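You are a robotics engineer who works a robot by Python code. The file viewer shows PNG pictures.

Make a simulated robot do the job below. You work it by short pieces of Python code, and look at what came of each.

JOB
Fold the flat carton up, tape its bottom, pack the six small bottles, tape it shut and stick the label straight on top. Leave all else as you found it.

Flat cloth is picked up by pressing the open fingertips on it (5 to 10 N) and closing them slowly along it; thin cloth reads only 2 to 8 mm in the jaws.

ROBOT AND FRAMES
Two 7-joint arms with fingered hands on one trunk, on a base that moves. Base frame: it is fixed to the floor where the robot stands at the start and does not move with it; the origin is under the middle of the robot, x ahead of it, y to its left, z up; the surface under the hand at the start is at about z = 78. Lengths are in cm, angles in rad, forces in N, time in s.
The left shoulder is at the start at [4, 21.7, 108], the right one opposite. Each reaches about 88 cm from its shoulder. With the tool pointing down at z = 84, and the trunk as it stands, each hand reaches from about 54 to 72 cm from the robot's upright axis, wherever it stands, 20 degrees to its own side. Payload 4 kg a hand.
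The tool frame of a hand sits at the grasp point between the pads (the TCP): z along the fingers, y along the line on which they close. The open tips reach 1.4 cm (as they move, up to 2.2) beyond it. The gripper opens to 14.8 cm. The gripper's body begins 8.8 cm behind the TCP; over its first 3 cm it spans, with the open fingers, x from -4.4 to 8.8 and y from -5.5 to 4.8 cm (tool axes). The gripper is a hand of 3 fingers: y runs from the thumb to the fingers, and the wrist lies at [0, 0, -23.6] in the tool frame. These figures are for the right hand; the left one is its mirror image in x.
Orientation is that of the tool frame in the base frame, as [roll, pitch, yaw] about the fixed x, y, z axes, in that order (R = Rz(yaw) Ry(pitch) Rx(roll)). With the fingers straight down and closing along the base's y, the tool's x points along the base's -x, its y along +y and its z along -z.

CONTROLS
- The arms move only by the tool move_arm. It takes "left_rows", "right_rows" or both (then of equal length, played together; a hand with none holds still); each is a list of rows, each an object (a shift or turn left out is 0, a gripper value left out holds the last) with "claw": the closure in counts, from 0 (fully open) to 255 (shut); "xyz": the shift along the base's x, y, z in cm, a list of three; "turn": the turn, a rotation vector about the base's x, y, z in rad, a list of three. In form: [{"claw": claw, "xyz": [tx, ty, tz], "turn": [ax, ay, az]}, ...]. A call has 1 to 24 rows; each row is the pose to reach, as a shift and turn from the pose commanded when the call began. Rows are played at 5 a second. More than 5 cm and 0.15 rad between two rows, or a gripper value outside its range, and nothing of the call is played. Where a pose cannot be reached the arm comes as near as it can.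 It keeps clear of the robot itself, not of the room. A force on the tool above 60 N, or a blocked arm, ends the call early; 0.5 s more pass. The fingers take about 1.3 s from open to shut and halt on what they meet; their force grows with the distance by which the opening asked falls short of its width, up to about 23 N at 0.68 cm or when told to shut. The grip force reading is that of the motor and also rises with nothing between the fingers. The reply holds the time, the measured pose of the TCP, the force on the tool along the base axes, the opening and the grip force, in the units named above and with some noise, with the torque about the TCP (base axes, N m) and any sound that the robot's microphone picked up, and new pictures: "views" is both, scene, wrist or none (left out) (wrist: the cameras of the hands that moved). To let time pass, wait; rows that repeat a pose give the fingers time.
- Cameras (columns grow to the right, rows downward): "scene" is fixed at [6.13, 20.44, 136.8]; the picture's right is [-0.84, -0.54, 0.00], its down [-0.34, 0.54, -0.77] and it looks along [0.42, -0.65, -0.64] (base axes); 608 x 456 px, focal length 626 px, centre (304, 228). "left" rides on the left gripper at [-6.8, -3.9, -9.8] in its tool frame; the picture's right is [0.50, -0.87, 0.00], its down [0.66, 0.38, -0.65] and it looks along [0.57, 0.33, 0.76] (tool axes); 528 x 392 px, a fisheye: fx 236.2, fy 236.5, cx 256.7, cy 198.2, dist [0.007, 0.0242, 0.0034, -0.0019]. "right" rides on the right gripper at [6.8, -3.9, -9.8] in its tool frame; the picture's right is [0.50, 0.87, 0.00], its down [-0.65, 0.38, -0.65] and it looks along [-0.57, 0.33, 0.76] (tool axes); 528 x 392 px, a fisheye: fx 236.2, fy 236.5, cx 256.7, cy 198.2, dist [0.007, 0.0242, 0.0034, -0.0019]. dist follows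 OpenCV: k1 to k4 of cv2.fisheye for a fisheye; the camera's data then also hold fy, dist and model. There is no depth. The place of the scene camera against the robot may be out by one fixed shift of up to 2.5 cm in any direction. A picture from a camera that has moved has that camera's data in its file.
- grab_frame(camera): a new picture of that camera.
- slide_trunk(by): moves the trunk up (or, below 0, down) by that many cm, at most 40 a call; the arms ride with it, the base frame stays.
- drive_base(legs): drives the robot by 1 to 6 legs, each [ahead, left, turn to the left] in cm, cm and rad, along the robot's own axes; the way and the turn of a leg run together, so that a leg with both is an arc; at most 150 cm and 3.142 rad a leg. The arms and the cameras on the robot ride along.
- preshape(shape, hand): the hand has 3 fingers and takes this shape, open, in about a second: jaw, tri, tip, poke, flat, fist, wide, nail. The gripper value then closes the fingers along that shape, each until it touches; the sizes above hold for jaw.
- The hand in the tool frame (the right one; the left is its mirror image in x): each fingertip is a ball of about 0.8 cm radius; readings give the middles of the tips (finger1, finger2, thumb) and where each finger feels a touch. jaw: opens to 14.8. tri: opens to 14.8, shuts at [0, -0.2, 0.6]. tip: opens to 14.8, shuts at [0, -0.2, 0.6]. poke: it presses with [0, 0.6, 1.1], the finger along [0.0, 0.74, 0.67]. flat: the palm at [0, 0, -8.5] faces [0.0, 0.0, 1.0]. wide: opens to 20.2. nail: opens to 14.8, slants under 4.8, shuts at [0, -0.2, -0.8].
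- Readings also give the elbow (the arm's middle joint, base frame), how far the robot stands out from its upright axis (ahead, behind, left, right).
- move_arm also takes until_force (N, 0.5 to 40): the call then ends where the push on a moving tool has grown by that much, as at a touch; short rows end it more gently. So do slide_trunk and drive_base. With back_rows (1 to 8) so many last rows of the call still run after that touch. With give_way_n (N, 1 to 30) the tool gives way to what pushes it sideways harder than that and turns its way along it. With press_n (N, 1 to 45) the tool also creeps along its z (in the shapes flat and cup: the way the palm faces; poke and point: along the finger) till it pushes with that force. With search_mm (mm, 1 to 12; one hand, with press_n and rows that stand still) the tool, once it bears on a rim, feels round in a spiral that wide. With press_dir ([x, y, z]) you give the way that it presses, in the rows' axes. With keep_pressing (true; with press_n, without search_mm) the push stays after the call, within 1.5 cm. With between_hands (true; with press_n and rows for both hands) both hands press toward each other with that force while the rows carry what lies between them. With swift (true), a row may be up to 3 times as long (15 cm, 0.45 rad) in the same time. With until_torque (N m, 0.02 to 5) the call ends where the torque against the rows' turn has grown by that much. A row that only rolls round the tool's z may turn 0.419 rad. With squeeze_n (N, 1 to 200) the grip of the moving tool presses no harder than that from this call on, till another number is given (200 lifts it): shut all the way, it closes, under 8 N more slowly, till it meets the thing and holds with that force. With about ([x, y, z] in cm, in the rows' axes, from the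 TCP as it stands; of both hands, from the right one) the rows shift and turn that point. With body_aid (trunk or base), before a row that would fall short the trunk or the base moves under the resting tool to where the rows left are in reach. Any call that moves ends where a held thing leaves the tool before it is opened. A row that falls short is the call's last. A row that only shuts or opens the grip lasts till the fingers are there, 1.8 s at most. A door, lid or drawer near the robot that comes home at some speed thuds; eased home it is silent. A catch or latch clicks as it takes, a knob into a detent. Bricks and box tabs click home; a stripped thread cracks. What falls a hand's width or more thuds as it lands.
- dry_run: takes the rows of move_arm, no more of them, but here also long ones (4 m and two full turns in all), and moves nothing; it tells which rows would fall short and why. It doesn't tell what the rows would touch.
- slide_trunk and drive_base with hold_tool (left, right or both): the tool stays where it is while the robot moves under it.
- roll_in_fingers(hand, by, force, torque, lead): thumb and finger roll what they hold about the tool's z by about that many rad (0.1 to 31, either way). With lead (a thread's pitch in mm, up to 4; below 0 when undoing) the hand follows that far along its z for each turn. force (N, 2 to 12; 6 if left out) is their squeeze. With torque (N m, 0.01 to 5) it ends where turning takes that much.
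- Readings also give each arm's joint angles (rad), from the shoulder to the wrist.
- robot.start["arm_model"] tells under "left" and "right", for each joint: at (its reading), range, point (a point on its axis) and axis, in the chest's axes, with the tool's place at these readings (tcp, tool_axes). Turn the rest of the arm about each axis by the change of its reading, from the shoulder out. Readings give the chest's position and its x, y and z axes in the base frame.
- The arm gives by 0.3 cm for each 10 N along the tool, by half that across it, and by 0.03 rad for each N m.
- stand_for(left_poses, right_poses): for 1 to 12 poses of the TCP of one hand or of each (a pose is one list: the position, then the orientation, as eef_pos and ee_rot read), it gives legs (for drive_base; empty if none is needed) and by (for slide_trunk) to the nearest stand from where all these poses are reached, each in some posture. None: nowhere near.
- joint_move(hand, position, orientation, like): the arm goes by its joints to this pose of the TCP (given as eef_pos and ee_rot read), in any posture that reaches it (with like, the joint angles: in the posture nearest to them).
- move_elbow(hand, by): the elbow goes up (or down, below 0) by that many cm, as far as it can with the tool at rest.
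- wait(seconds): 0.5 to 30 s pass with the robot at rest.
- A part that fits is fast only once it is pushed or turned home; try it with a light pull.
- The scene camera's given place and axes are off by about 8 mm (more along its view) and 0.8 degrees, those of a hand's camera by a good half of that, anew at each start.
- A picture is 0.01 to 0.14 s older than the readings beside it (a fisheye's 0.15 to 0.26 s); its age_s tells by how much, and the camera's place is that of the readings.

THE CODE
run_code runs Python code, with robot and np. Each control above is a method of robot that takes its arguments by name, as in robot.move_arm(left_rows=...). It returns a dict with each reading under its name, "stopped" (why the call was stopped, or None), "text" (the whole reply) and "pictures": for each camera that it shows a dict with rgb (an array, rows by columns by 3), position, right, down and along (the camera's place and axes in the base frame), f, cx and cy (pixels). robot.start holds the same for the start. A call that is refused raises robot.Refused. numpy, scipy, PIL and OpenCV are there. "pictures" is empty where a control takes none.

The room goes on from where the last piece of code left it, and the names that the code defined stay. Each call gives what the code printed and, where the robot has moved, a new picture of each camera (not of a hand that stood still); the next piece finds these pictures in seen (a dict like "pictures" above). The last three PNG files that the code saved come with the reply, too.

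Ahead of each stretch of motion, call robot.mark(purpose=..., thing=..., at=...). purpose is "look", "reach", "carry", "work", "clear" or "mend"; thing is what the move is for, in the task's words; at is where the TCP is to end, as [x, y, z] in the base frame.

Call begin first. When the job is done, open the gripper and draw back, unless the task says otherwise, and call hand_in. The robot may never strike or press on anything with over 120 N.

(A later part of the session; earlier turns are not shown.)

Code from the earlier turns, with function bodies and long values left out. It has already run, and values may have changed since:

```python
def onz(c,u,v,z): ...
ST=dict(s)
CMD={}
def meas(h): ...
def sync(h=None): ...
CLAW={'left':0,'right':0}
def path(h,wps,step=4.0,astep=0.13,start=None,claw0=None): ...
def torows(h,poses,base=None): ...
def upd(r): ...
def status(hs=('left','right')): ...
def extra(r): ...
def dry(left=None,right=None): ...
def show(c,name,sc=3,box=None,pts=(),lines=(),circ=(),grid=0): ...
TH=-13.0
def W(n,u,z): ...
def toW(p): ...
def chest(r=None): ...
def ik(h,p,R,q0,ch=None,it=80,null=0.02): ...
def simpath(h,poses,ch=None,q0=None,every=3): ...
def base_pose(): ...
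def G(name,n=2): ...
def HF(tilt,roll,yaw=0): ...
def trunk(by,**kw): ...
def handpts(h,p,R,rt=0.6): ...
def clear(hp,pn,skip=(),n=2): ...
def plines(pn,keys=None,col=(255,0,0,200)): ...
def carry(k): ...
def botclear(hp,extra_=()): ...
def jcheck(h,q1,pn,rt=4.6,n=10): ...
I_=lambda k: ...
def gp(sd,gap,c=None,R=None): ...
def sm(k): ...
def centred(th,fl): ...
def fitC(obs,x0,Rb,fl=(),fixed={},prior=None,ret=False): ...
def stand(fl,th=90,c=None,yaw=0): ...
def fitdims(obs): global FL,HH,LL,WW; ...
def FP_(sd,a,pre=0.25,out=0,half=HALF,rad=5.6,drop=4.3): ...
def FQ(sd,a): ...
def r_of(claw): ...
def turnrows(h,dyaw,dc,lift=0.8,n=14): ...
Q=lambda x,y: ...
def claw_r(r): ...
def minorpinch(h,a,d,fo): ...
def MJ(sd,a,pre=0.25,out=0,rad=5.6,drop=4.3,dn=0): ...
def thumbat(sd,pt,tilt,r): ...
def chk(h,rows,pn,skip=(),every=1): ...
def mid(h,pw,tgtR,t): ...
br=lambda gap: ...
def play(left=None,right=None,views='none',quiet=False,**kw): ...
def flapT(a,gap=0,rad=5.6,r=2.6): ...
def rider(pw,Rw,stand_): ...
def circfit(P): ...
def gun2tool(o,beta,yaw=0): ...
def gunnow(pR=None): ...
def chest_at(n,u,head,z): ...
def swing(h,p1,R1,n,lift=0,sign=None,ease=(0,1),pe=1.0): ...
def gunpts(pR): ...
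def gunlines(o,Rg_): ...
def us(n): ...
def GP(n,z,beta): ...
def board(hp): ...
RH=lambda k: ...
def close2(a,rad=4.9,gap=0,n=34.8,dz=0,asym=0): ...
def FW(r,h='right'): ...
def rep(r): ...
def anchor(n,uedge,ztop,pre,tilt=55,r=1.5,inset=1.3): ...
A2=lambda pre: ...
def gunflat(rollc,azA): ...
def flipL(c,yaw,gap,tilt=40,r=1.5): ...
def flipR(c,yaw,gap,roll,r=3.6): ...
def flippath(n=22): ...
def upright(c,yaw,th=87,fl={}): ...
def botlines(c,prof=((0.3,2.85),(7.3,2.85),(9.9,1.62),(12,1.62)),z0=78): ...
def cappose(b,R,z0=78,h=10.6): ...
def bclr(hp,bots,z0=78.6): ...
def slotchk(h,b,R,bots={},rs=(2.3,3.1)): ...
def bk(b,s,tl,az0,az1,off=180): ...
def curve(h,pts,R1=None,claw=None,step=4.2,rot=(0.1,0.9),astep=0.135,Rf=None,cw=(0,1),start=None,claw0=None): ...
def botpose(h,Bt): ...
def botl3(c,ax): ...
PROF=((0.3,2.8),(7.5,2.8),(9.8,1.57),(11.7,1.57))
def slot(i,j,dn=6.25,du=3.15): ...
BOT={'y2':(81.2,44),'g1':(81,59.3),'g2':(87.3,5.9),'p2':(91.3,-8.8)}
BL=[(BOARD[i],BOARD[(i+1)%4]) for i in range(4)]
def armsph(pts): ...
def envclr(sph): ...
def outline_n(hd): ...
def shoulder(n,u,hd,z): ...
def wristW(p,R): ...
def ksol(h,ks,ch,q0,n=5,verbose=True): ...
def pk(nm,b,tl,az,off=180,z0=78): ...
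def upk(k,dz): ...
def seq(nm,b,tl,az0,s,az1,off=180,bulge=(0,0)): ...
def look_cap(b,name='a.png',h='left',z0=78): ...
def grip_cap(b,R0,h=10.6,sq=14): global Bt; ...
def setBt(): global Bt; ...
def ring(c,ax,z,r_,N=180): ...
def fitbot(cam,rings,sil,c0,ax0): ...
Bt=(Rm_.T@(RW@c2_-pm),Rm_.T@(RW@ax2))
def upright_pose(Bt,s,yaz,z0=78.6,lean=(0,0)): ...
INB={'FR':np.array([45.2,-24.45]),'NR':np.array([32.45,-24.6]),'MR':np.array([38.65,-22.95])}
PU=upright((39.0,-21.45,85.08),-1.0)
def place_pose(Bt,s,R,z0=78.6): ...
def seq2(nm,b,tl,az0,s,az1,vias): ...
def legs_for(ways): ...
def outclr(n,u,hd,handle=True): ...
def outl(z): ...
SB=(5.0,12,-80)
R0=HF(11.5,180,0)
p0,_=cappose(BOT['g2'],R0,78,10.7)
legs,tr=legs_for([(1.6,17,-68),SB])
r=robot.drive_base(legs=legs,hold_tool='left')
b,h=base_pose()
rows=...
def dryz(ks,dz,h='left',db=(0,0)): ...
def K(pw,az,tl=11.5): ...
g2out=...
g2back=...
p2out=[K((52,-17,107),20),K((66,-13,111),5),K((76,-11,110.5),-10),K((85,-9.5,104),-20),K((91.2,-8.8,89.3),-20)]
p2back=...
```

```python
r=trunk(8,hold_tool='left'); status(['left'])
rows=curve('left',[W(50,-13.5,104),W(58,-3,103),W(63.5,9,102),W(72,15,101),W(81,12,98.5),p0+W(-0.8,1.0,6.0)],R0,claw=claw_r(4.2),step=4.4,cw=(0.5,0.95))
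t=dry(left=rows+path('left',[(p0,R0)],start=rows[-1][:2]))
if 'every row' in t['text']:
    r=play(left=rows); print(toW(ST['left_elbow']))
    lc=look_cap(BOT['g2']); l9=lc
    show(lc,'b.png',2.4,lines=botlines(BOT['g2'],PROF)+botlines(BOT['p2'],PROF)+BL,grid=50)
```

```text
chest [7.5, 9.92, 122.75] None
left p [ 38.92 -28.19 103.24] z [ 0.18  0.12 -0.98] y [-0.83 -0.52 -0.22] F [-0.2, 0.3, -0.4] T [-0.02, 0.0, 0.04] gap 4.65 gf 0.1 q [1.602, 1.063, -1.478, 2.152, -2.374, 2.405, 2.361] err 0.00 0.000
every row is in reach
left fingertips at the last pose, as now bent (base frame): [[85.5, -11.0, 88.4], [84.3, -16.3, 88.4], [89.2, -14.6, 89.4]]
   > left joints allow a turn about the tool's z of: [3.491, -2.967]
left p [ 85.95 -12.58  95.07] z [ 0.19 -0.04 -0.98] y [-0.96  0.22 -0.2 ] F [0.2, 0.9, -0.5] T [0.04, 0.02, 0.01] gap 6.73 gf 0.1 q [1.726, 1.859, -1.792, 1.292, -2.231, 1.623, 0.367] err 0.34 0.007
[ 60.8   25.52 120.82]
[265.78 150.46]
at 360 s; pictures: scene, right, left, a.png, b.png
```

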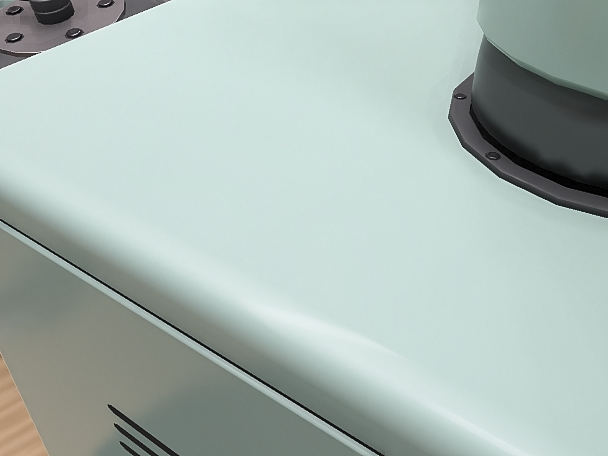

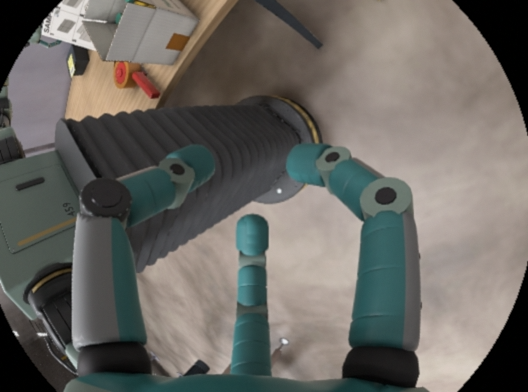

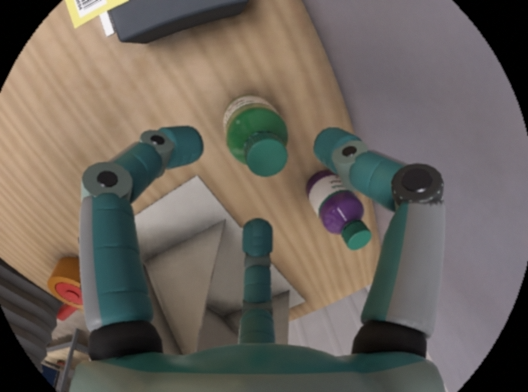

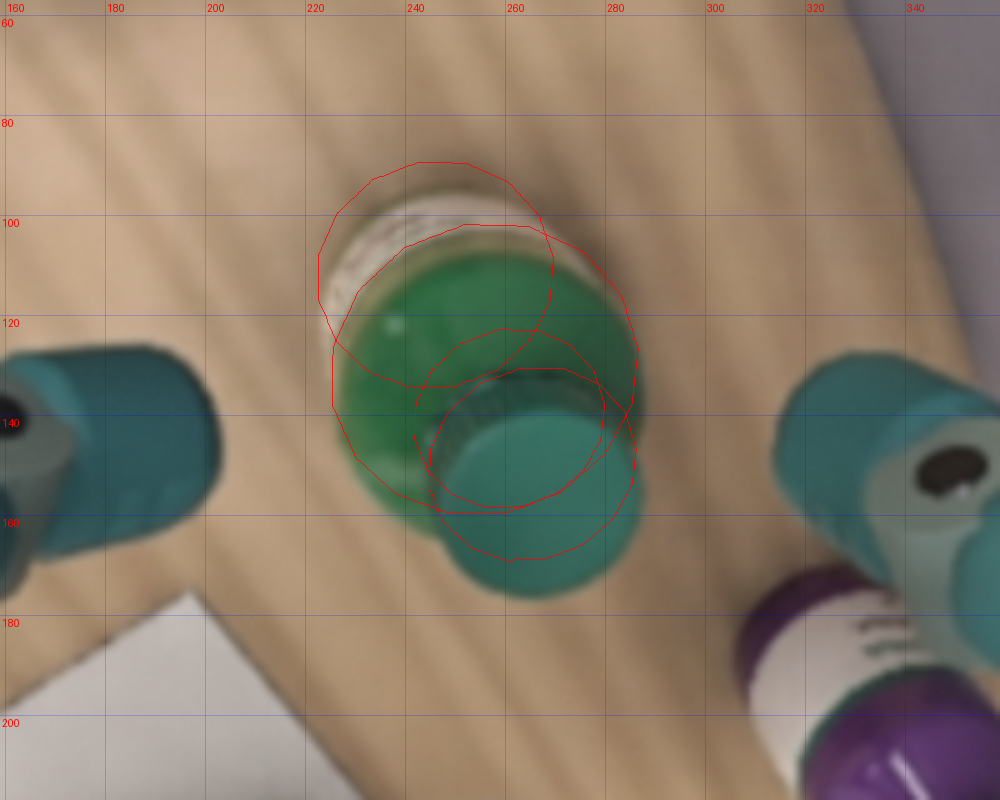

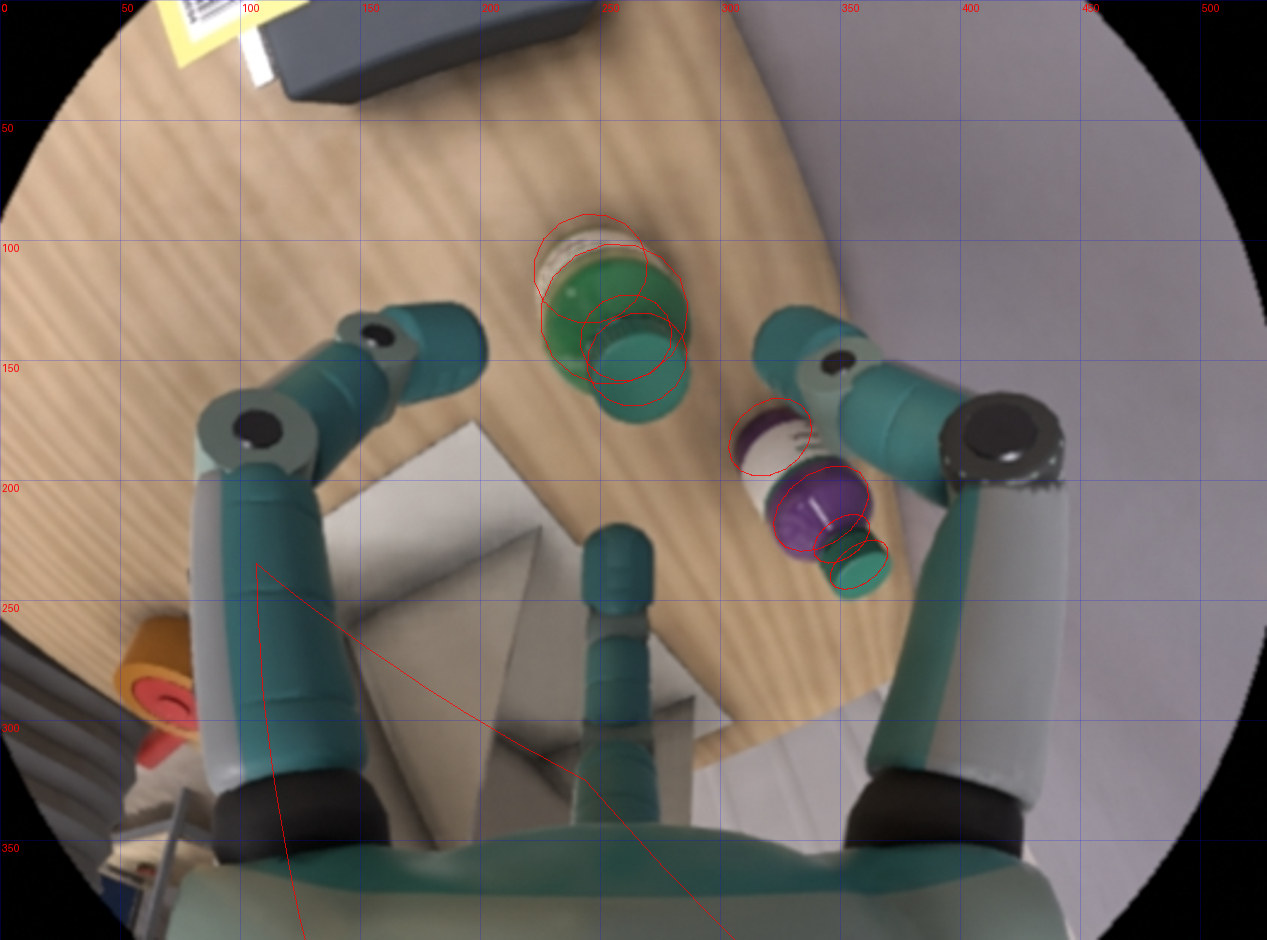

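```python
b=onz(lc,266.8,158,89.7)[:2]; print(b); BOT['g2']=tuple(b)
print('p2',onz(lc,357,240,89.7),'wall',[onz(lc,u,v,78).round(1) for u,v in ((304,2),(345,102),(376,215))],'foot',onz(lc,197,175,78))
BOT['p2']=tuple(onz(lc,357,240,89.7)[:2])
p0=grip_cap(b,R0,10.7,12); print(toW(ST['left_elbow']))
```

```text
[87.06  5.32]
p2 [91.   -9.44 89.7 ] wall [array([99.6, 13.9, 78. ]), array([99.1,  0.5, 78. ]), array([ 98.5, -22.7,  78. ])] foot [77.56  2.44 78.  ]
   > left_touch: [[-1.54, 0.83, 0.63], [0.92, 0.57, 0.62], [-0.05, -1.84, 0.5]]
   > left joints allow a turn about the tool's z of: [3.491, -2.793]
left p [ 85.87 -14.61  89.22] z [ 0.19 -0.04 -0.98] y [-0.96  0.22 -0.2 ] F [0.1, 0.5, 0.1] T [0.05, 0.02, 0.0] gap 2.83 gf 8.1 q [1.765, 1.782, -2.053, 1.222, -2.054, 1.36, 0.504] err 0.25 0.003
[[-1.89, 1.2, 0.66], [1.46, 0.9, 0.64], [0.01, -2.43, 0.56]] [ 0.01 -0.24 -0.07]
[ 61.96  22.77 120.05]
at 363 s; pictures: scene, left, a.png
```

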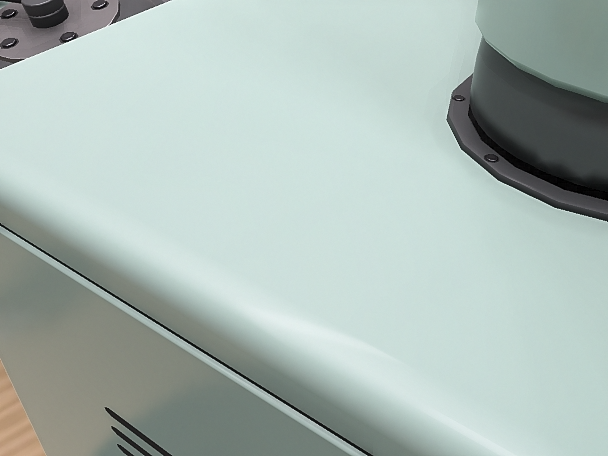

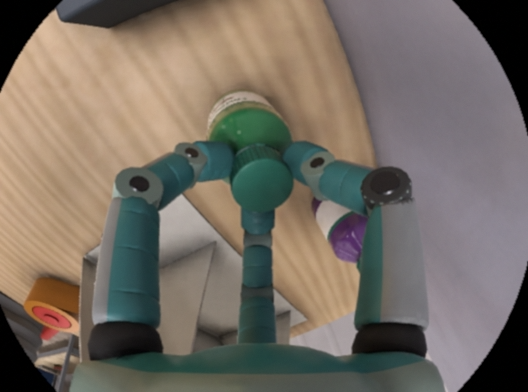

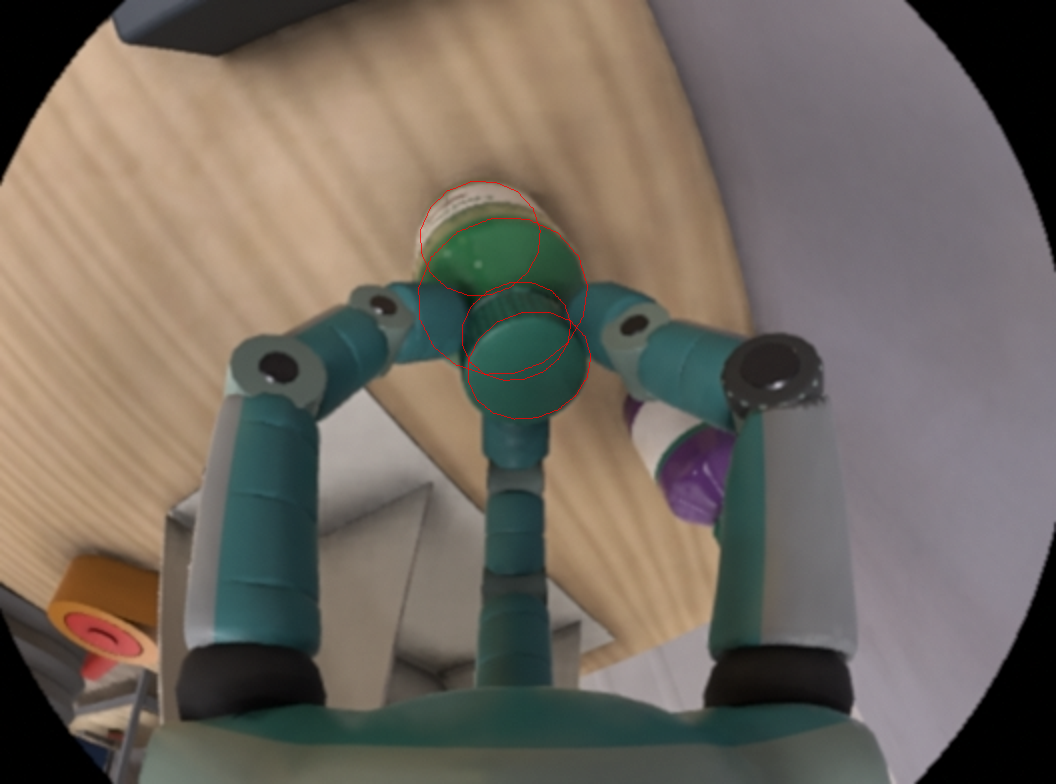

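```python
R1=HF(11.5,213,33); s_=np.array([36.7,-17.75]); p1=place_pose(Bt,s_,R1); w=toW(p1); print(w,slotchk('left',s_,R1,INB),slotchk('left',(38.8,-18.1),R1,INB))
robot.mark(purpose='carry',thing='fifth small bottle (green) into the carton',at=place_pose(Bt,(38.8,-18.1),R1).tolist())
rows=curve('left',[p0+W(-0.3,0.8,4.5),W(82,12,98.5),W(73,15,101.5),W(63,9,104),W(54,-3,109),W(46,-11.5,113),W(w[0]+0.5,w[1]-0.2,111.6)],R1,step=4.3)
def bsph(p,R): return [(toW(p+R@(Bt[0]+Bt[1]*z)),2.9,'bottle') for z in (1.5,3,5,7)]
print(len(rows),[ (clear(handpts('left',p,R,2.3)+bsph(p,R),PU,(),1)[0][0],envclr(handpts('left',p,R,2.3)+bsph(p,R))[0]) for p,R,c in rows])
t=dry(left=rows+path('left',[(p1,R1)],start=rows[-1][:2]))
if 'every row' in t['text']:
    r=play(left=rows,squeeze_n=12)
    lc=G('left',3); c_,ax_=botpose('left',Bt); print(c_,ax_); l10=lc
    show(lc,'a.png',2.4,lines=botl3(c_,ax_)+plines(PU)+sum([botlines(b,PROF,78.6) for b in INB.values()],[]),grid=50)
```

```text
[ 36.72 -17.98  89.82] [(0.3, 'th0', 'tT'), (0.2, 'th0', 'tT'), (-0.2, 'fa2', 'MR')] [(0.6, 'th0', 'tT'), (0.5, 'th0', 'tT'), (-1.0, 'fa2', 'MR')]
18 [(36.3, 6.8), (36.4, 6.5), (36.1, 6.2), (35.1, 5.7), (33.5, 6.0), (30.9, 6.8), (27.5, 6.9), (24.1, 4.9), (20.8, 4.4), (18.0, 5.5), (14.8, 7.9), (10.8, 10.5), (7.2, 13.4), (4.3, 16.5), (2.4, 19.5), (1.1, 22.3), (0.9, 25.0), (1.7, 27.5)]
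every row is in reach
left fingertips at the last pose, as now bent (base frame): [[30.0, -24.4, 89.0], [31.5, -27.5, 89.1], [34.0, -25.0, 89.7]]
   > left_touch: [[-1.46, 0.77, 0.56], [0.98, 0.64, 0.63], [-0.12, -1.86, 0.55]]
   > left joints allow a turn about the tool's z of: [5.585, -0.873]
left p [ 31.8  -26.03 111.77] z [ 0.19  0.07 -0.98] y [-0.92 -0.34 -0.2 ] F [0.8, -0.1, -2.7] T [0.01, 0.0, 0.0] gap 2.81 gf 11.8 q [1.81, 0.88, -1.415, 2.225, -2.194, 2.512, 2.37] err 0.42 0.003
[ 36.81 -18.   100.55] [-0.  0.  1.]
at 368 s; pictures: scene, left, a.png
```

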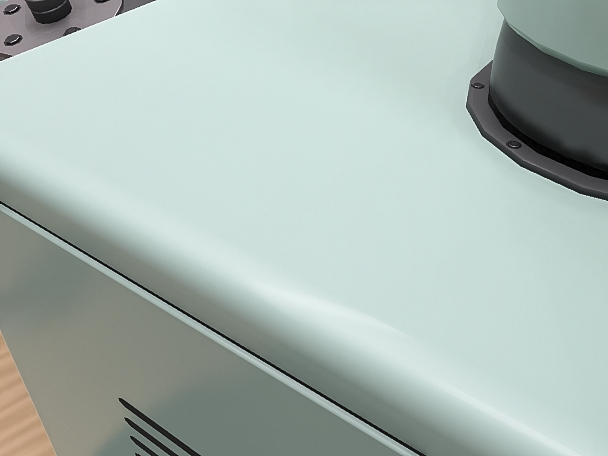

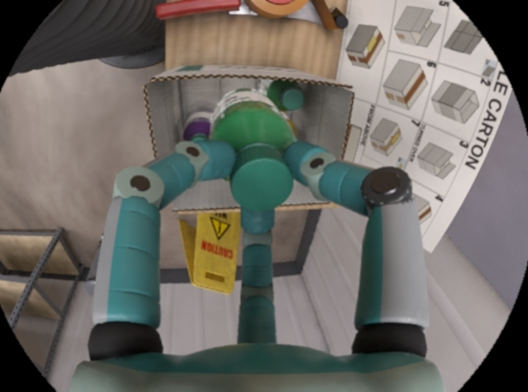

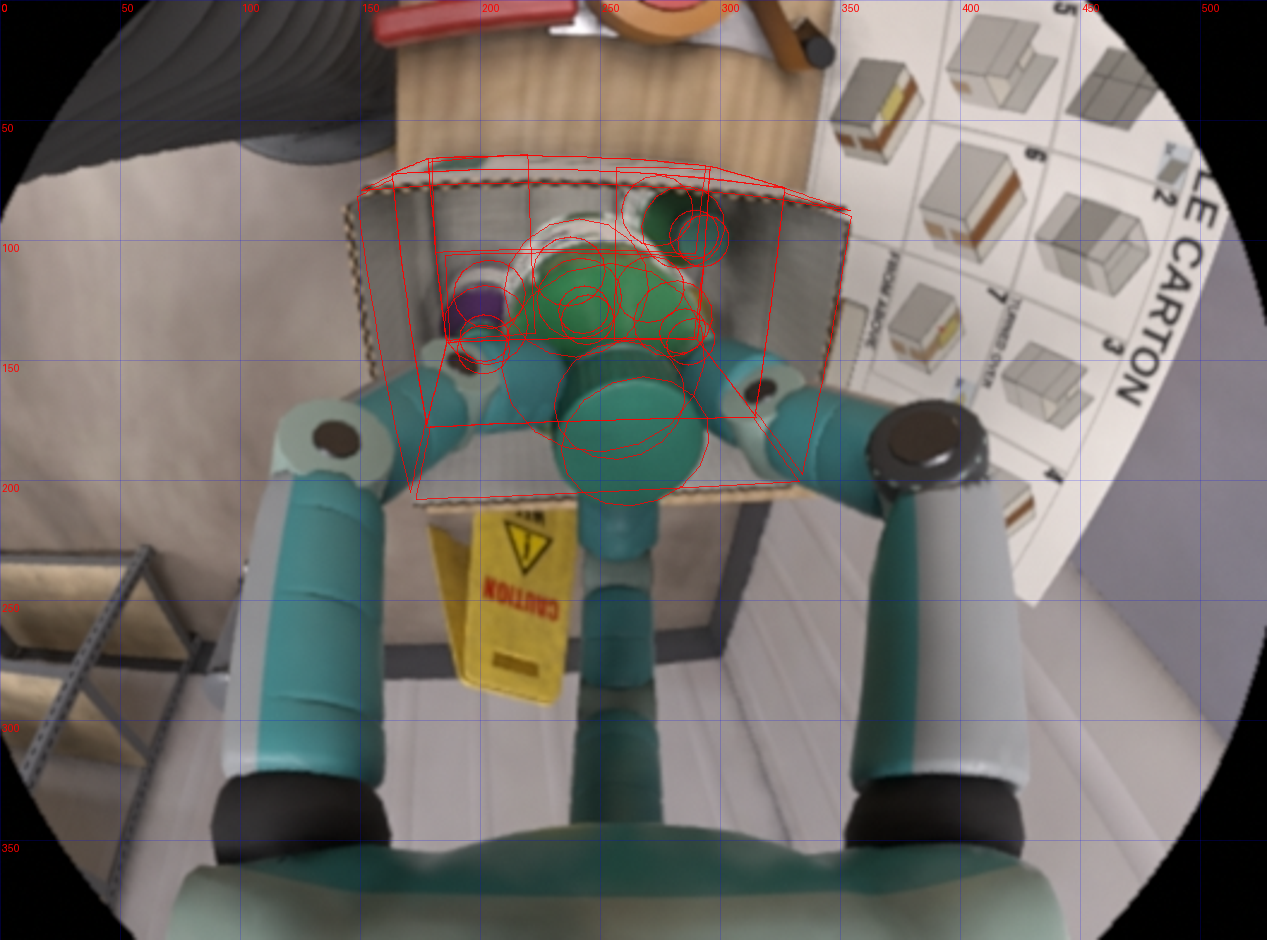

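```python
pa=place_pose(Bt,(36.1,-17.8),R1,79.15); pb=place_pose(Bt,(38.75,-18.1),R1,79.1)
r=play(left=path('left',[(pa+W(0.2,0,9),R1),(pa,R1)],step=3.0),quiet=True); status(['left']); print(botpose('left',Bt))
if not r['stopped']:
    r=play(left=path('left',[(pb,R1)],step=0.5)+[(pb,R1,255)],until_force=6); print(botpose('left',Bt))
```

```text
left p [ 31.17 -25.8   90.5 ] z [ 0.18  0.07 -0.98] y [-0.92 -0.34 -0.2 ] F [-0.2, 0.6, -3.8] T [0.0, 0.01, 0.01] gap 2.84 gf 12.0 q [1.276, 0.874, -1.539, 2.269, -2.552, 2.154, 2.616] err 0.17 0.004
(array([ 36.13, -17.93,  79.28]), array([0., 0., 1.]))
   > left_touch: [[-1.57, 0.74, 0.54], [0.92, 0.51, 0.57], [0.0, -1.97, 0.49]]
   > left joints allow a turn about the tool's z of: [5.934, -0.698]
left p [ 33.58 -26.72  90.34] z [ 0.18  0.07 -0.98] y [-0.92 -0.34 -0.2 ] F [0.3, 0.6, -3.7] T [0.0, 0.03, -0.04] gap 2.92 gf 11.9 q [1.276, 0.942, -1.539, 2.238, -2.541, 2.115, 2.539] err 0.16 0.004
(array([ 38.68, -18.26,  79.12]), array([0., 0., 1.]))
at 372 s; pictures: scene, left
```

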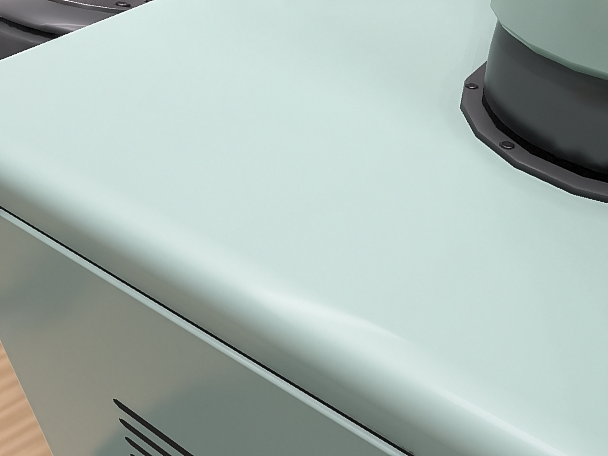

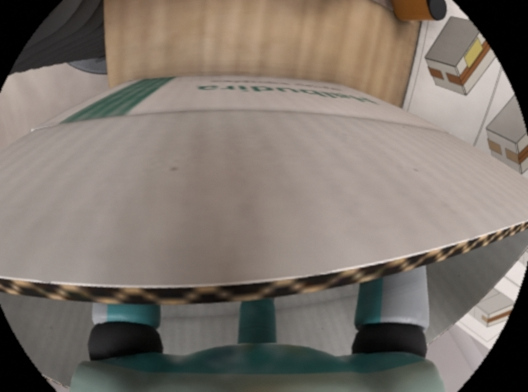

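```python
r=play(left=path('left',[(pb+W(0.1,0.25,-1.3),R1)],step=0.4),until_force=2.5); c_,ax_=botpose('left',Bt); print(c_)
```

```text
> left_touch: [[-1.52, 0.67, 0.53], [0.99, 0.5, 0.58], [-0.09, -1.88, 0.44]]
   > left joints allow a turn about the tool's z of: [5.934, -0.698]
   > stopped in row 4 (left hand): the force on the tool changed by as much as was asked; the commanded pose now lies on the row's line, as far along as the tool got
STOPPED stopped in row 4 (left hand): the force on the tool changed by as much as was asked; the commanded pose now lies on the row's line, as far along as the tool got 
left p [ 33.72 -26.51  89.54] z [ 0.18  0.07 -0.98] y [-0.92 -0.34 -0.2 ] F [0.3, 0.2, -1.3] T [0.01, -0.04, -0.01] gap 2.84 gf 12.3 q [1.257, 0.944, -1.543, 2.232, -2.555, 2.101, 2.545] err 0.00 0.000
[ 38.76 -18.03  78.32]
at 374 s; pictures: scene, left
```

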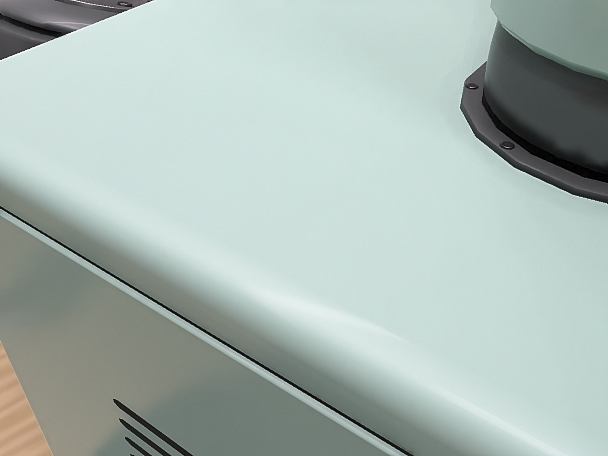

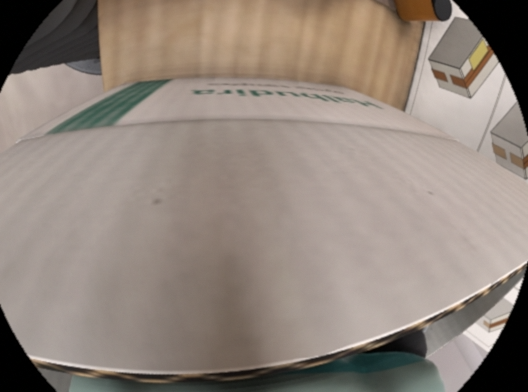

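```python
INB['ML']=c_[:2].copy()
pc,Rc=CMD['left']; w=toW(pc)
robot.mark(purpose='clear',thing='fifth small bottle',at=W(w[0]+0.5,w[1],103.5).tolist())
r=play(left=[(pc,Rc,claw_r(3.0))]+path('left',[(pc+W(0,0,3.2),Rc,claw_r(3.0)),(pc+W(0.5,-0.2,13.7),Rc,claw_r(3.0))],step=3.6,claw0=claw_r(3.0)))
lc=G('left',3); l11=lc
show(lc,'b.png',2.4,lines=sum([botlines(b,PROF,78.6) for b in INB.values()],[])+plines(PU),grid=50)
R0=HF(12,150,-30); p0,_=cappose(BOT['p2'],R0,78,10.7)
rows=curve('left',[W(50,-17,107),W(65,-13.5,111),W(76,-11.5,110.5),W(85,-10,104),p0+W(-1.2,0,6.0)],R0,claw=claw_r(4.0),step=4.4,cw=(0.3,0.9))
print(len(rows),[envclr(handpts('left',p,R,r_of(c))) for p,R,c in rows+[(p0,R0,claw_r(3.5))]])
dry(left=rows+path('left',[(p0,R0)],start=rows[-1][:2]))
q=ksol('left',[(str(i),p,R) for i,(p,R,c) in enumerate(rows) if i%3==0]+[('a',)+rows[-1][:2],('g',p0,R0)],chest(),ST['left_joint angles'])
```

```text
> left joints allow a turn about the tool's z of: [5.76, -0.873]
left p [ 34.17 -26.77 103.26] z [ 0.18  0.06 -0.98] y [-0.92 -0.34 -0.19] F [-0.1, 0.0, -1.1] T [0.01, 0.03, -0.02] gap 4.51 gf 0.0 q [1.585, 0.967, -1.447, 2.272, -2.342, 2.368, 2.395] err 0.05 0.005
14 [(23.2, 'th2', 'board'), (20.3, 'th2', 'board'), (17.3, 'th2', 'board'), (14.5, 'th2', 'board'), (11.5, 'th2', 'board'), (8.4, 'th2', 'board'), (5.9, 'th2', 'board'), (5.0, 'fb2', 'board'), (3.8, 'fa2', 'board'), (4.0, 'fa2', 'board'), (5.1, 'fa1', 'board'), (6.1, 'fa0', 'board'), (3.8, 'cam', 'wall'), (2.2, 'cam', 'wall'), (1.0, 'cam', 'wall')]
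every row is in reach
left fingertips at the last pose, as now bent (base frame): [[87.2, -26.8, 88.4], [83.6, -30.6, 88.5], [88.6, -31.7, 89.3]]
0        [ 1.71  1.06 -1.55  2.22 -2.3   2.33  2.27] err 0.0 0.00 mg 0.29 j4 elb [ 61.  -3. 126.] (16.9, 'elbow', 'board') (22.9, 'th2', 'board')
3        [ 2.15  1.32 -1.93  2.08 -2.33  2.31  1.59] err 0.0 0.00 mg 0.43 j4 elb [ 63.   8. 128.] (18.6, 'elbow', 'board') (14.1, 'th2', 'board')
6        [ 2.32  1.5  -1.99  1.82 -2.59  2.44  0.74] err 0.0 0.00 mg 0.27 j5 elb [ 64.  13. 125.] (17.6, 'elbow', 'board') (5.8, 'th2', 'board')
9        [ 2.11  1.55 -1.82  1.41 -2.54  2.17  0.18] err 0.0 0.00 mg 0.32 j5 elb [ 64.  15. 124.] (17.0, 'elbow', 'board') (4.1, 'fa2', 'board')
12       [ 1.76  1.49 -1.81  0.99 -2.08  1.6  -0.11] err 0.0 0.00 mg 0.75 j3 elb [ 64.  12. 123.] (8.7, 'wrist', 'wall') (3.8, 'cam', 'wall')
a        [ 1.54  1.44 -1.74  0.84 -1.92  1.45 -0.14] err 0.0 0.00 mg 0.81 j4 elb [ 64.  10. 122.] (7.1, 'wrist', 'wall') (2.2, 'cam', 'wall')
g        [ 1.28  1.33 -1.66  0.62 -1.69  1.28 -0.22] err 0.0 0.00 mg 0.59 j4 elb [ 63.   7. 119.] (5.9, 'fore', 'board') (1.0, 'cam', 'wall')
at 376 s; pictures: scene, left, b.png
```

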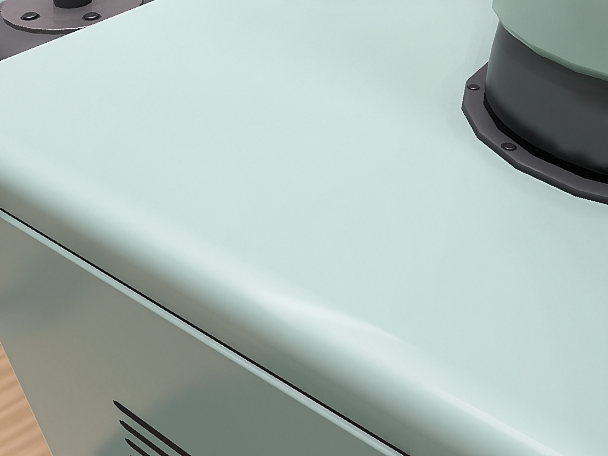

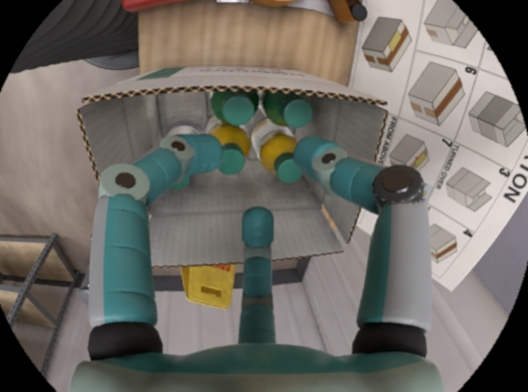

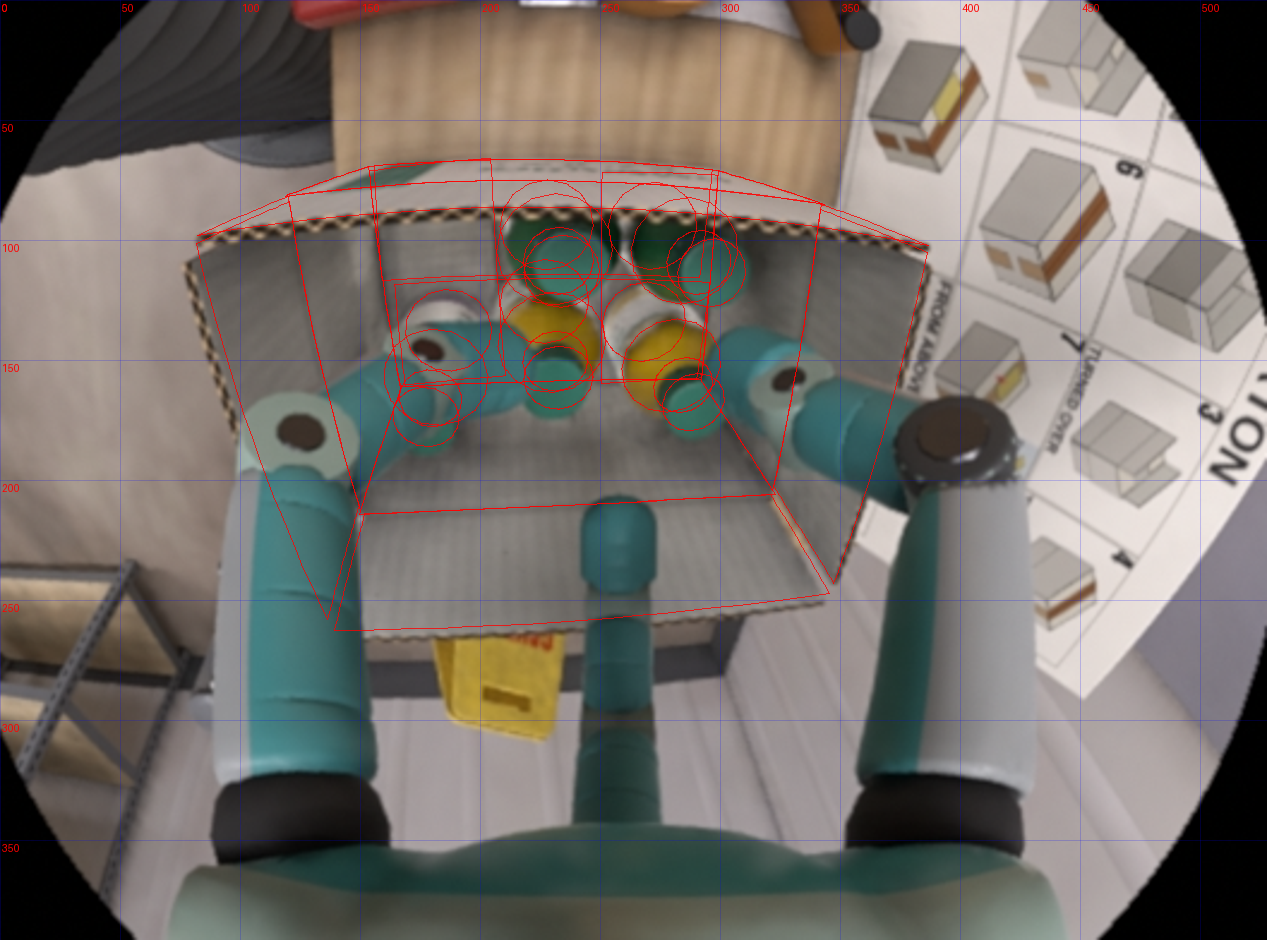

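```python
INB['ML']=onz(lc,236.5,112.5,90.05)[:2]; INB['MR']=onz(lc,230.5,162,90.05)[:2]; INB['FL']=onz(lc,297,114,90.3)[:2]; print(INB)
R0=HF(12,172,-8); p0,_=cappose(BOT['p2'],R0,78,10.7)
rows=curve('left',[W(50,-17,107.5),W(65,-13.5,111.5),W(76,-11.5,111),W(85,-10,104.5),p0+W(-1.2,0,6.0)],R0,claw=claw_r(3.9),step=4.3,cw=(0.3,0.9))
print(len(rows),[envclr(handpts('left',p,R,r_of(c)))[0] for p,R,c in rows+[(p0,R0,claw_r(3.5))]])
t=dry(left=rows+path('left',[(p0,R0)],start=rows[-1][:2]))
robot.mark(purpose='reach',thing='sixth small bottle (purple, behind the board)',at=p0.tolist())
if 'every row' in t['text']:
    r=play(left=rows); print(toW(ST['left_elbow']))
    lc=look_cap(BOT['p2']); l12=lc
    rc=G('right',3); show(rc,'b.png',6,box=(30,0,230,130))
```

```text
{'FR': array([ 45.17, -24.44]), 'NR': array([ 32.45, -24.6 ]), 'MR': array([ 38.42, -23.58]), 'FL': array([ 45.31, -18.01]), 'ML': array([ 39.02, -18.01])}
15 [23.6, 21.0, 18.3, 15.6, 12.9, 9.9, 7.3, 5.8, 4.6, 4.4, 5.4, 6.8, 7.1, 5.2, 3.8, 2.8]
every row is in reach
left fingertips at the last pose, as now bent (base frame): [[86.1, -26.7, 88.4], [84.2, -31.6, 88.5], [89.2, -30.7, 89.3]]
   > left joints allow a turn about the tool's z of: [3.316, -2.618]
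left p [ 85.29 -29.43  95.25] z [ 0.2  -0.08 -0.98] y [-0.91  0.35 -0.21] F [0.2, 0.0, -0.3] T [0.04, -0.03, 0.03] gap 6.17 gf 0.0 q [1.655, 1.403, -1.899, 0.841, -1.95, 1.456, 0.286] err 0.09 0.005
[ 63.71   9.37 122.91]
[259.81 131.32]
at 381 s; pictures: scene, left, a.png, b.png
```

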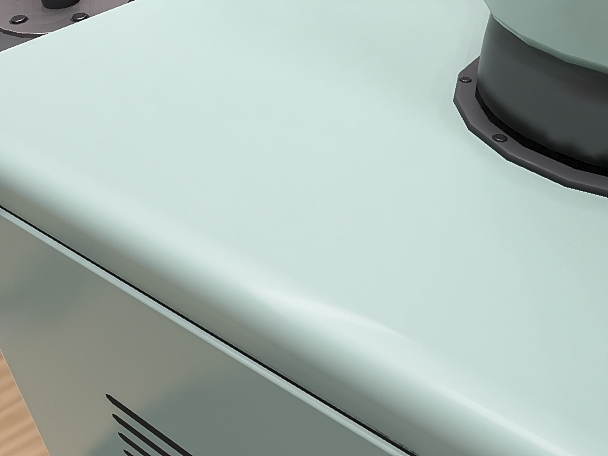

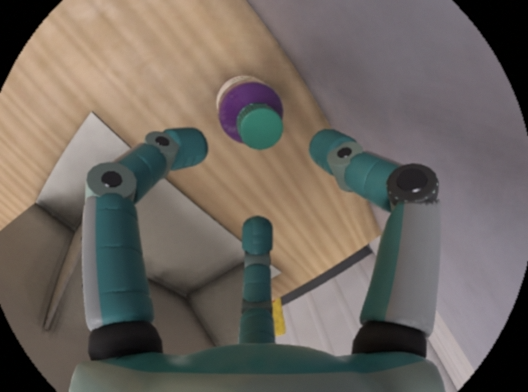

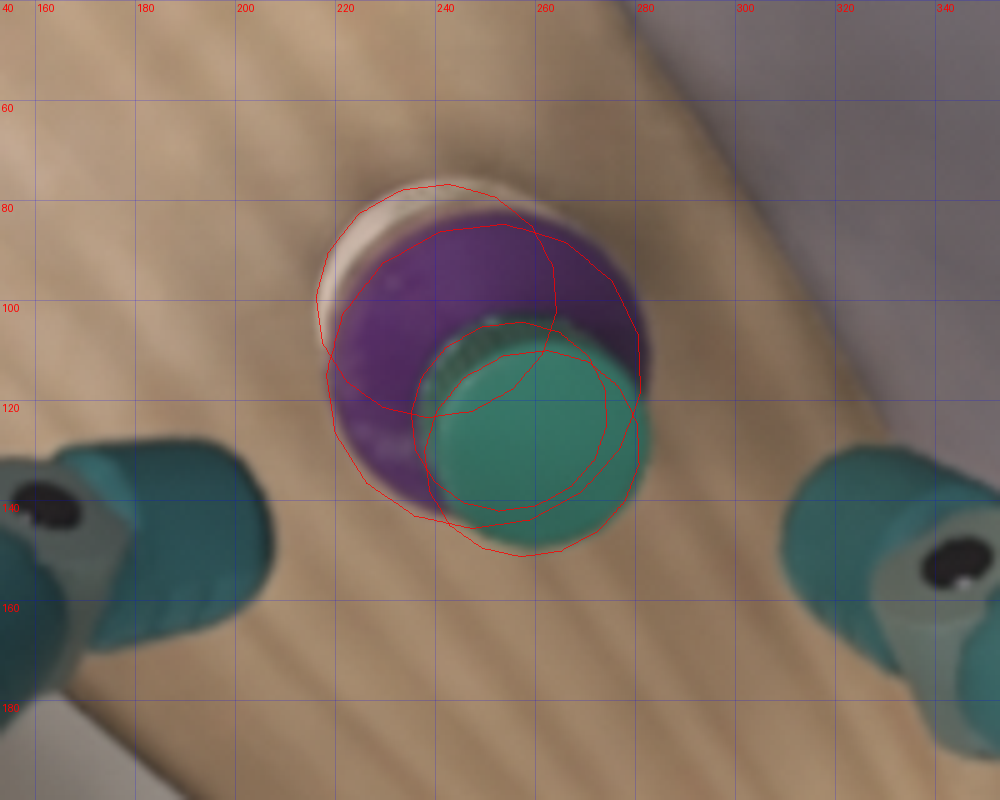

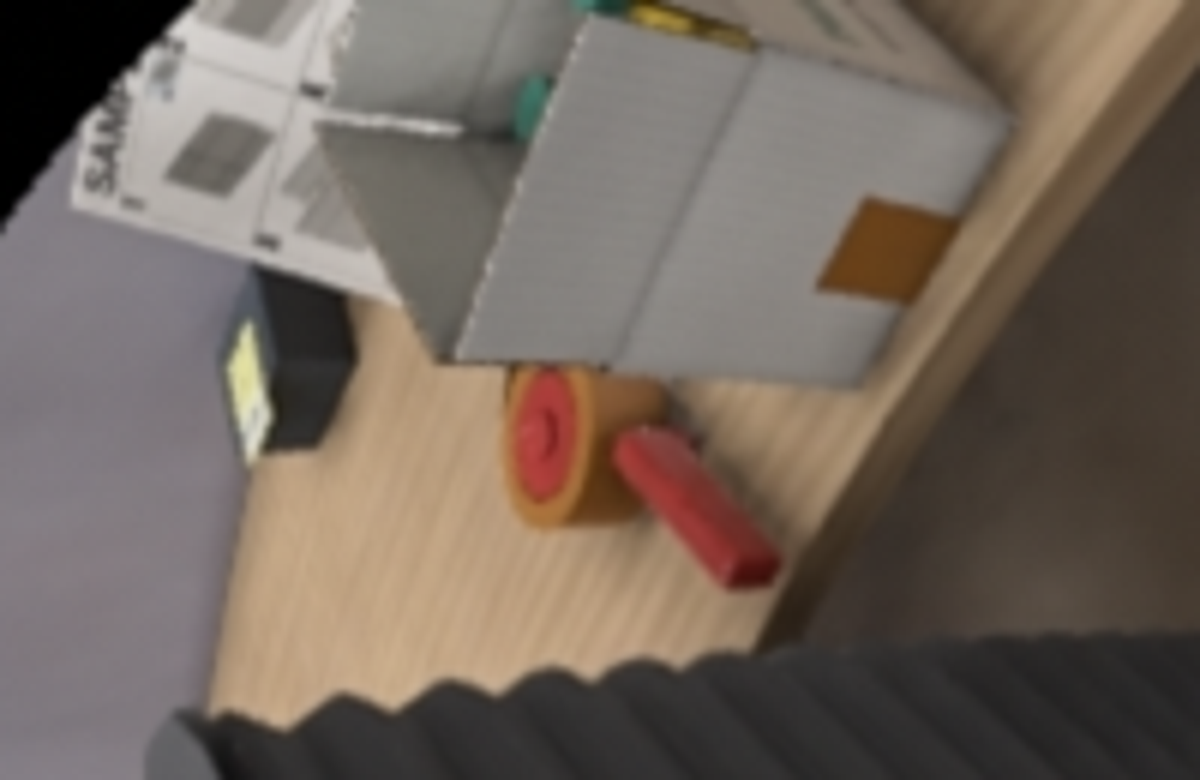

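```python
b=onz(lc,261.2,128.7,89.7)[:2]; print(b); BOT['p2']=tuple(b)
p0=grip_cap(b,R0,10.7,12); print(toW(ST['left_elbow']))
q,ep,er,pts=ik('left',*meas('left'),ST['left_joint angles']); print(envclr(armsph(pts)))
```

```text
[91.19 -9.35]
   > left_touch: [[-1.24, 0.53, 0.59], [0.69, 0.3, 0.49], [-0.22, -2.41, 0.39]]
   > left joints allow a turn about the tool's z of: [3.142, -2.793]
left p [ 86.57 -29.64  89.21] z [ 0.2  -0.08 -0.98] y [-0.91  0.35 -0.21] F [0.2, -0.2, 0.6] T [-0.04, 0.01, -0.01] gap 3.42 gf 12.2 q [1.388, 1.299, -1.857, 0.623, -1.682, 1.272, 0.216] err 0.12 0.004
[[-1.47, 0.99, 0.48], [1.09, 0.73, 0.37], [0.0, -2.98, 0.47]] [-0.05 -0.07 -0.08]
[ 63.38   5.99 119.82]
(5.9, 'fore', 'board')
at 385 s; pictures: scene, left, a.png
```

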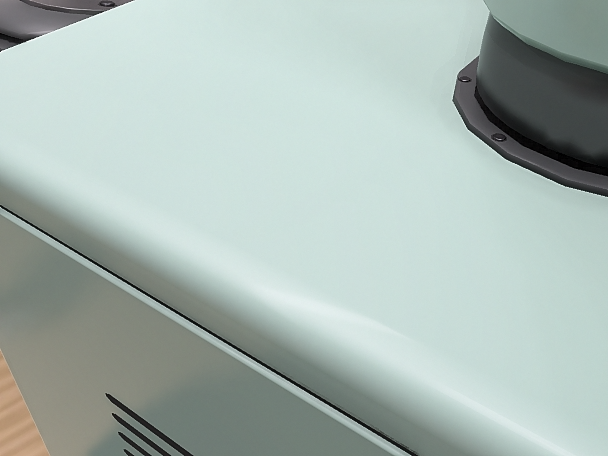

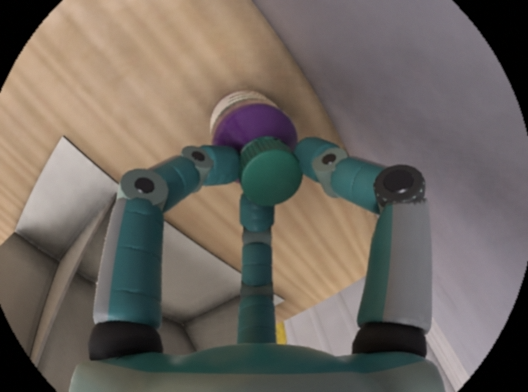

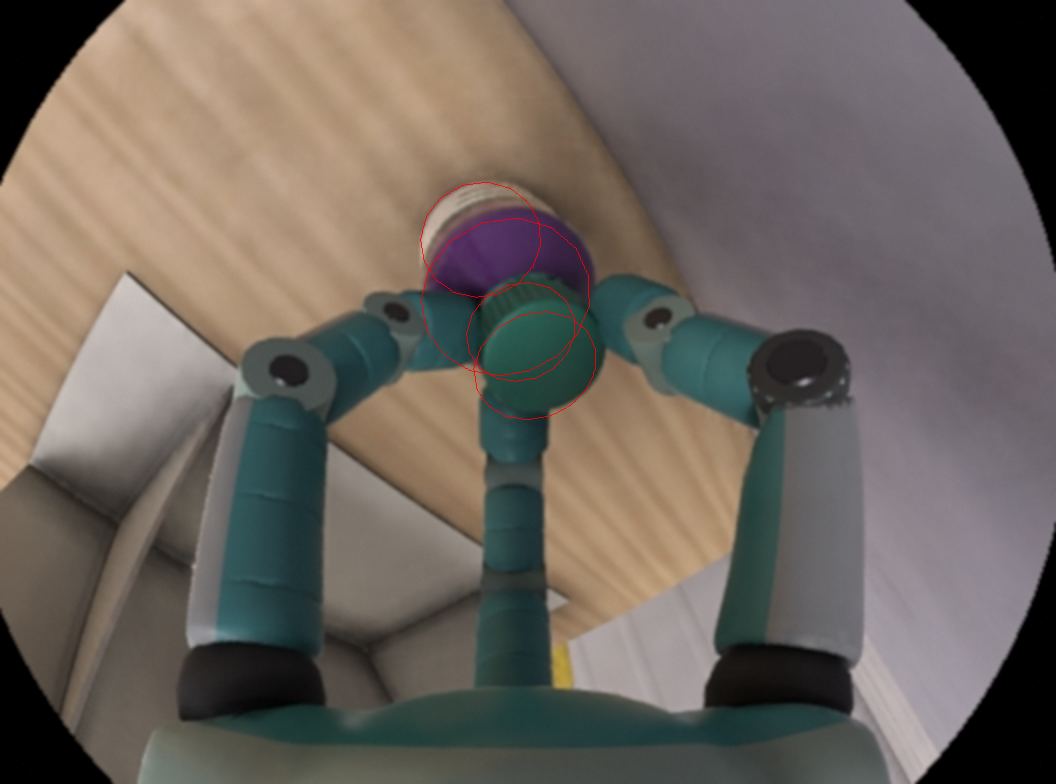

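```python
R1=HF(12,315,135); s_=np.array([32.5,-18.1]); p1=place_pose(Bt,s_,R1); w=toW(p1); print(w,slotchk('left',s_,R1,INB))
robot.mark(purpose='carry',thing='sixth small bottle (purple) into the carton',at=p1.tolist())
Rf=lambda t:HF(12,172-172*t,-8-172*t)
rows=curve('left',[p0+W(-0.6,0,4),W(88,-9.5,101),W(84.5,-10,110),W(79.5,-11,118),W(72,-12.5,120),W(60,-15.5,117.5),W(48,-18,114),W(39,-19,112.6)],Rf=Rf,rot=(0.1,1.0),step=4.2,astep=0.145)
print(len(rows),[ (clear(handpts('left',p,R,2.6)+bsph(p,R),PU,(),1)[0][0],envclr(handpts('left',p,R,2.6)+bsph(p,R))[0]) for p,R,c in rows])
t=dry(left=rows)
```

```text
[ 32.67 -18.13  89.81] [(0.3, 'th0', 'tR'), (0.1, 'th0', 'tR'), (-0.1, 'fa1', 'ML')]
24 [(34.8, 3.3), (35.1, 4.0), (34.4, 4.7), (33.3, 4.9), (32.6, 5.1), (32.3, 5.5), (32.2, 6.1), (31.6, 6.9), (30.6, 5.6), (29.3, 4.4), (27.1, 3.0), (24.6, 2.4), (21.9, 3.0), (19.1, 4.4), (16.2, 6.3), (13.3, 8.5), (10.5, 10.7), (7.8, 12.8), (5.3, 14.9), (3.2, 17.0), (2.5, 19.2), (3.2, 21.6), (3.2, 24.0), (3.2, 26.5)]
every row is in reach
left fingertips at the last pose, as now bent (base frame): [[34.2, -28.9, 111.9], [34.5, -26.3, 112.0], [30.7, -26.6, 112.7]]
at 385 s; pictures: scene
```

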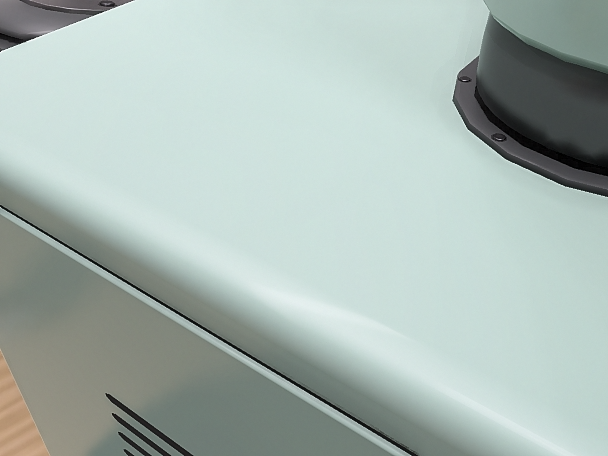

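```python
rows=curve('left',[p0+W(-0.6,0,4),W(88.3,-9.5,101),W(85.5,-10,110.5),W(80.5,-11,119.2),W(72,-12.5,121.3),W(60,-15.5,118),W(48,-18,114),W(39,-19,112.6)],Rf=Rf,rot=(0.1,1.0),step=4.3,astep=0.145)
print(len(rows),[ (envclr(handpts('left',p,R,2.6)+bsph(p,R))[0]) for p,R,c in rows])
t=dry(left=rows)
if 'every row' in t['text']:
    r=play(left=rows,squeeze_n=12,quiet=True); status(['left'])
    if not r['stopped']: r=play(left=curve('left',[W(w[0]+0.7,w[1]-0.6,111.5)],Rf=lambda t:HF(12,-45*t,-180-45*t),rot=(0,1)))
    lc=G('left',4); c_,ax_=botpose('left',Bt); print(c_,ax_,ST['left_fingertips']); l13=lc
    show(lc,'a.png',2.4,lines=botl3(c_,ax_)+plines(PU)+sum([botlines(b,PROF,78.6) for b in INB.values()],[]),grid=50)
    show(lc,'b.png',7,box=(195,65,325,245),grid=10)
```

```text
24 [3.3, 4.0, 4.6, 4.7, 4.7, 4.8, 5.3, 6.0, 6.7, 5.8, 4.4, 3.8, 4.1, 5.0, 6.5, 8.5, 10.6, 12.7, 14.7, 16.8, 19.0, 21.4, 23.9, 26.5]
every row is in reach
left fingertips at the last pose, as now bent (base frame): [[34.2, -28.9, 111.9], [34.5, -26.3, 112.0], [30.7, -26.6, 112.7]]
STOPPED stopped in row 6 (left hand): the held thing left the tool; the commanded pose is now the measured one 
left p [ 83.88 -29.16 100.65] z [ 0.18 -0.11 -0.98] y [-0.84  0.51 -0.21] F [0.1, -1.1, -1.2] T [0.05, -0.01, 0.01] gap 1.32 gf 0.0 q [1.806, 1.475, -1.815, 0.981, -2.166, 1.67, 0.08] err 0.00 0.000
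[88.47 -9.52 89.44] [0. 0. 1.] [[-0.98, 0.66, 0.63], [0.75, 0.4, 0.64], [0.01, -2.04, 0.65]]
at 387 s; pictures: scene, left, a.png, b.png
```

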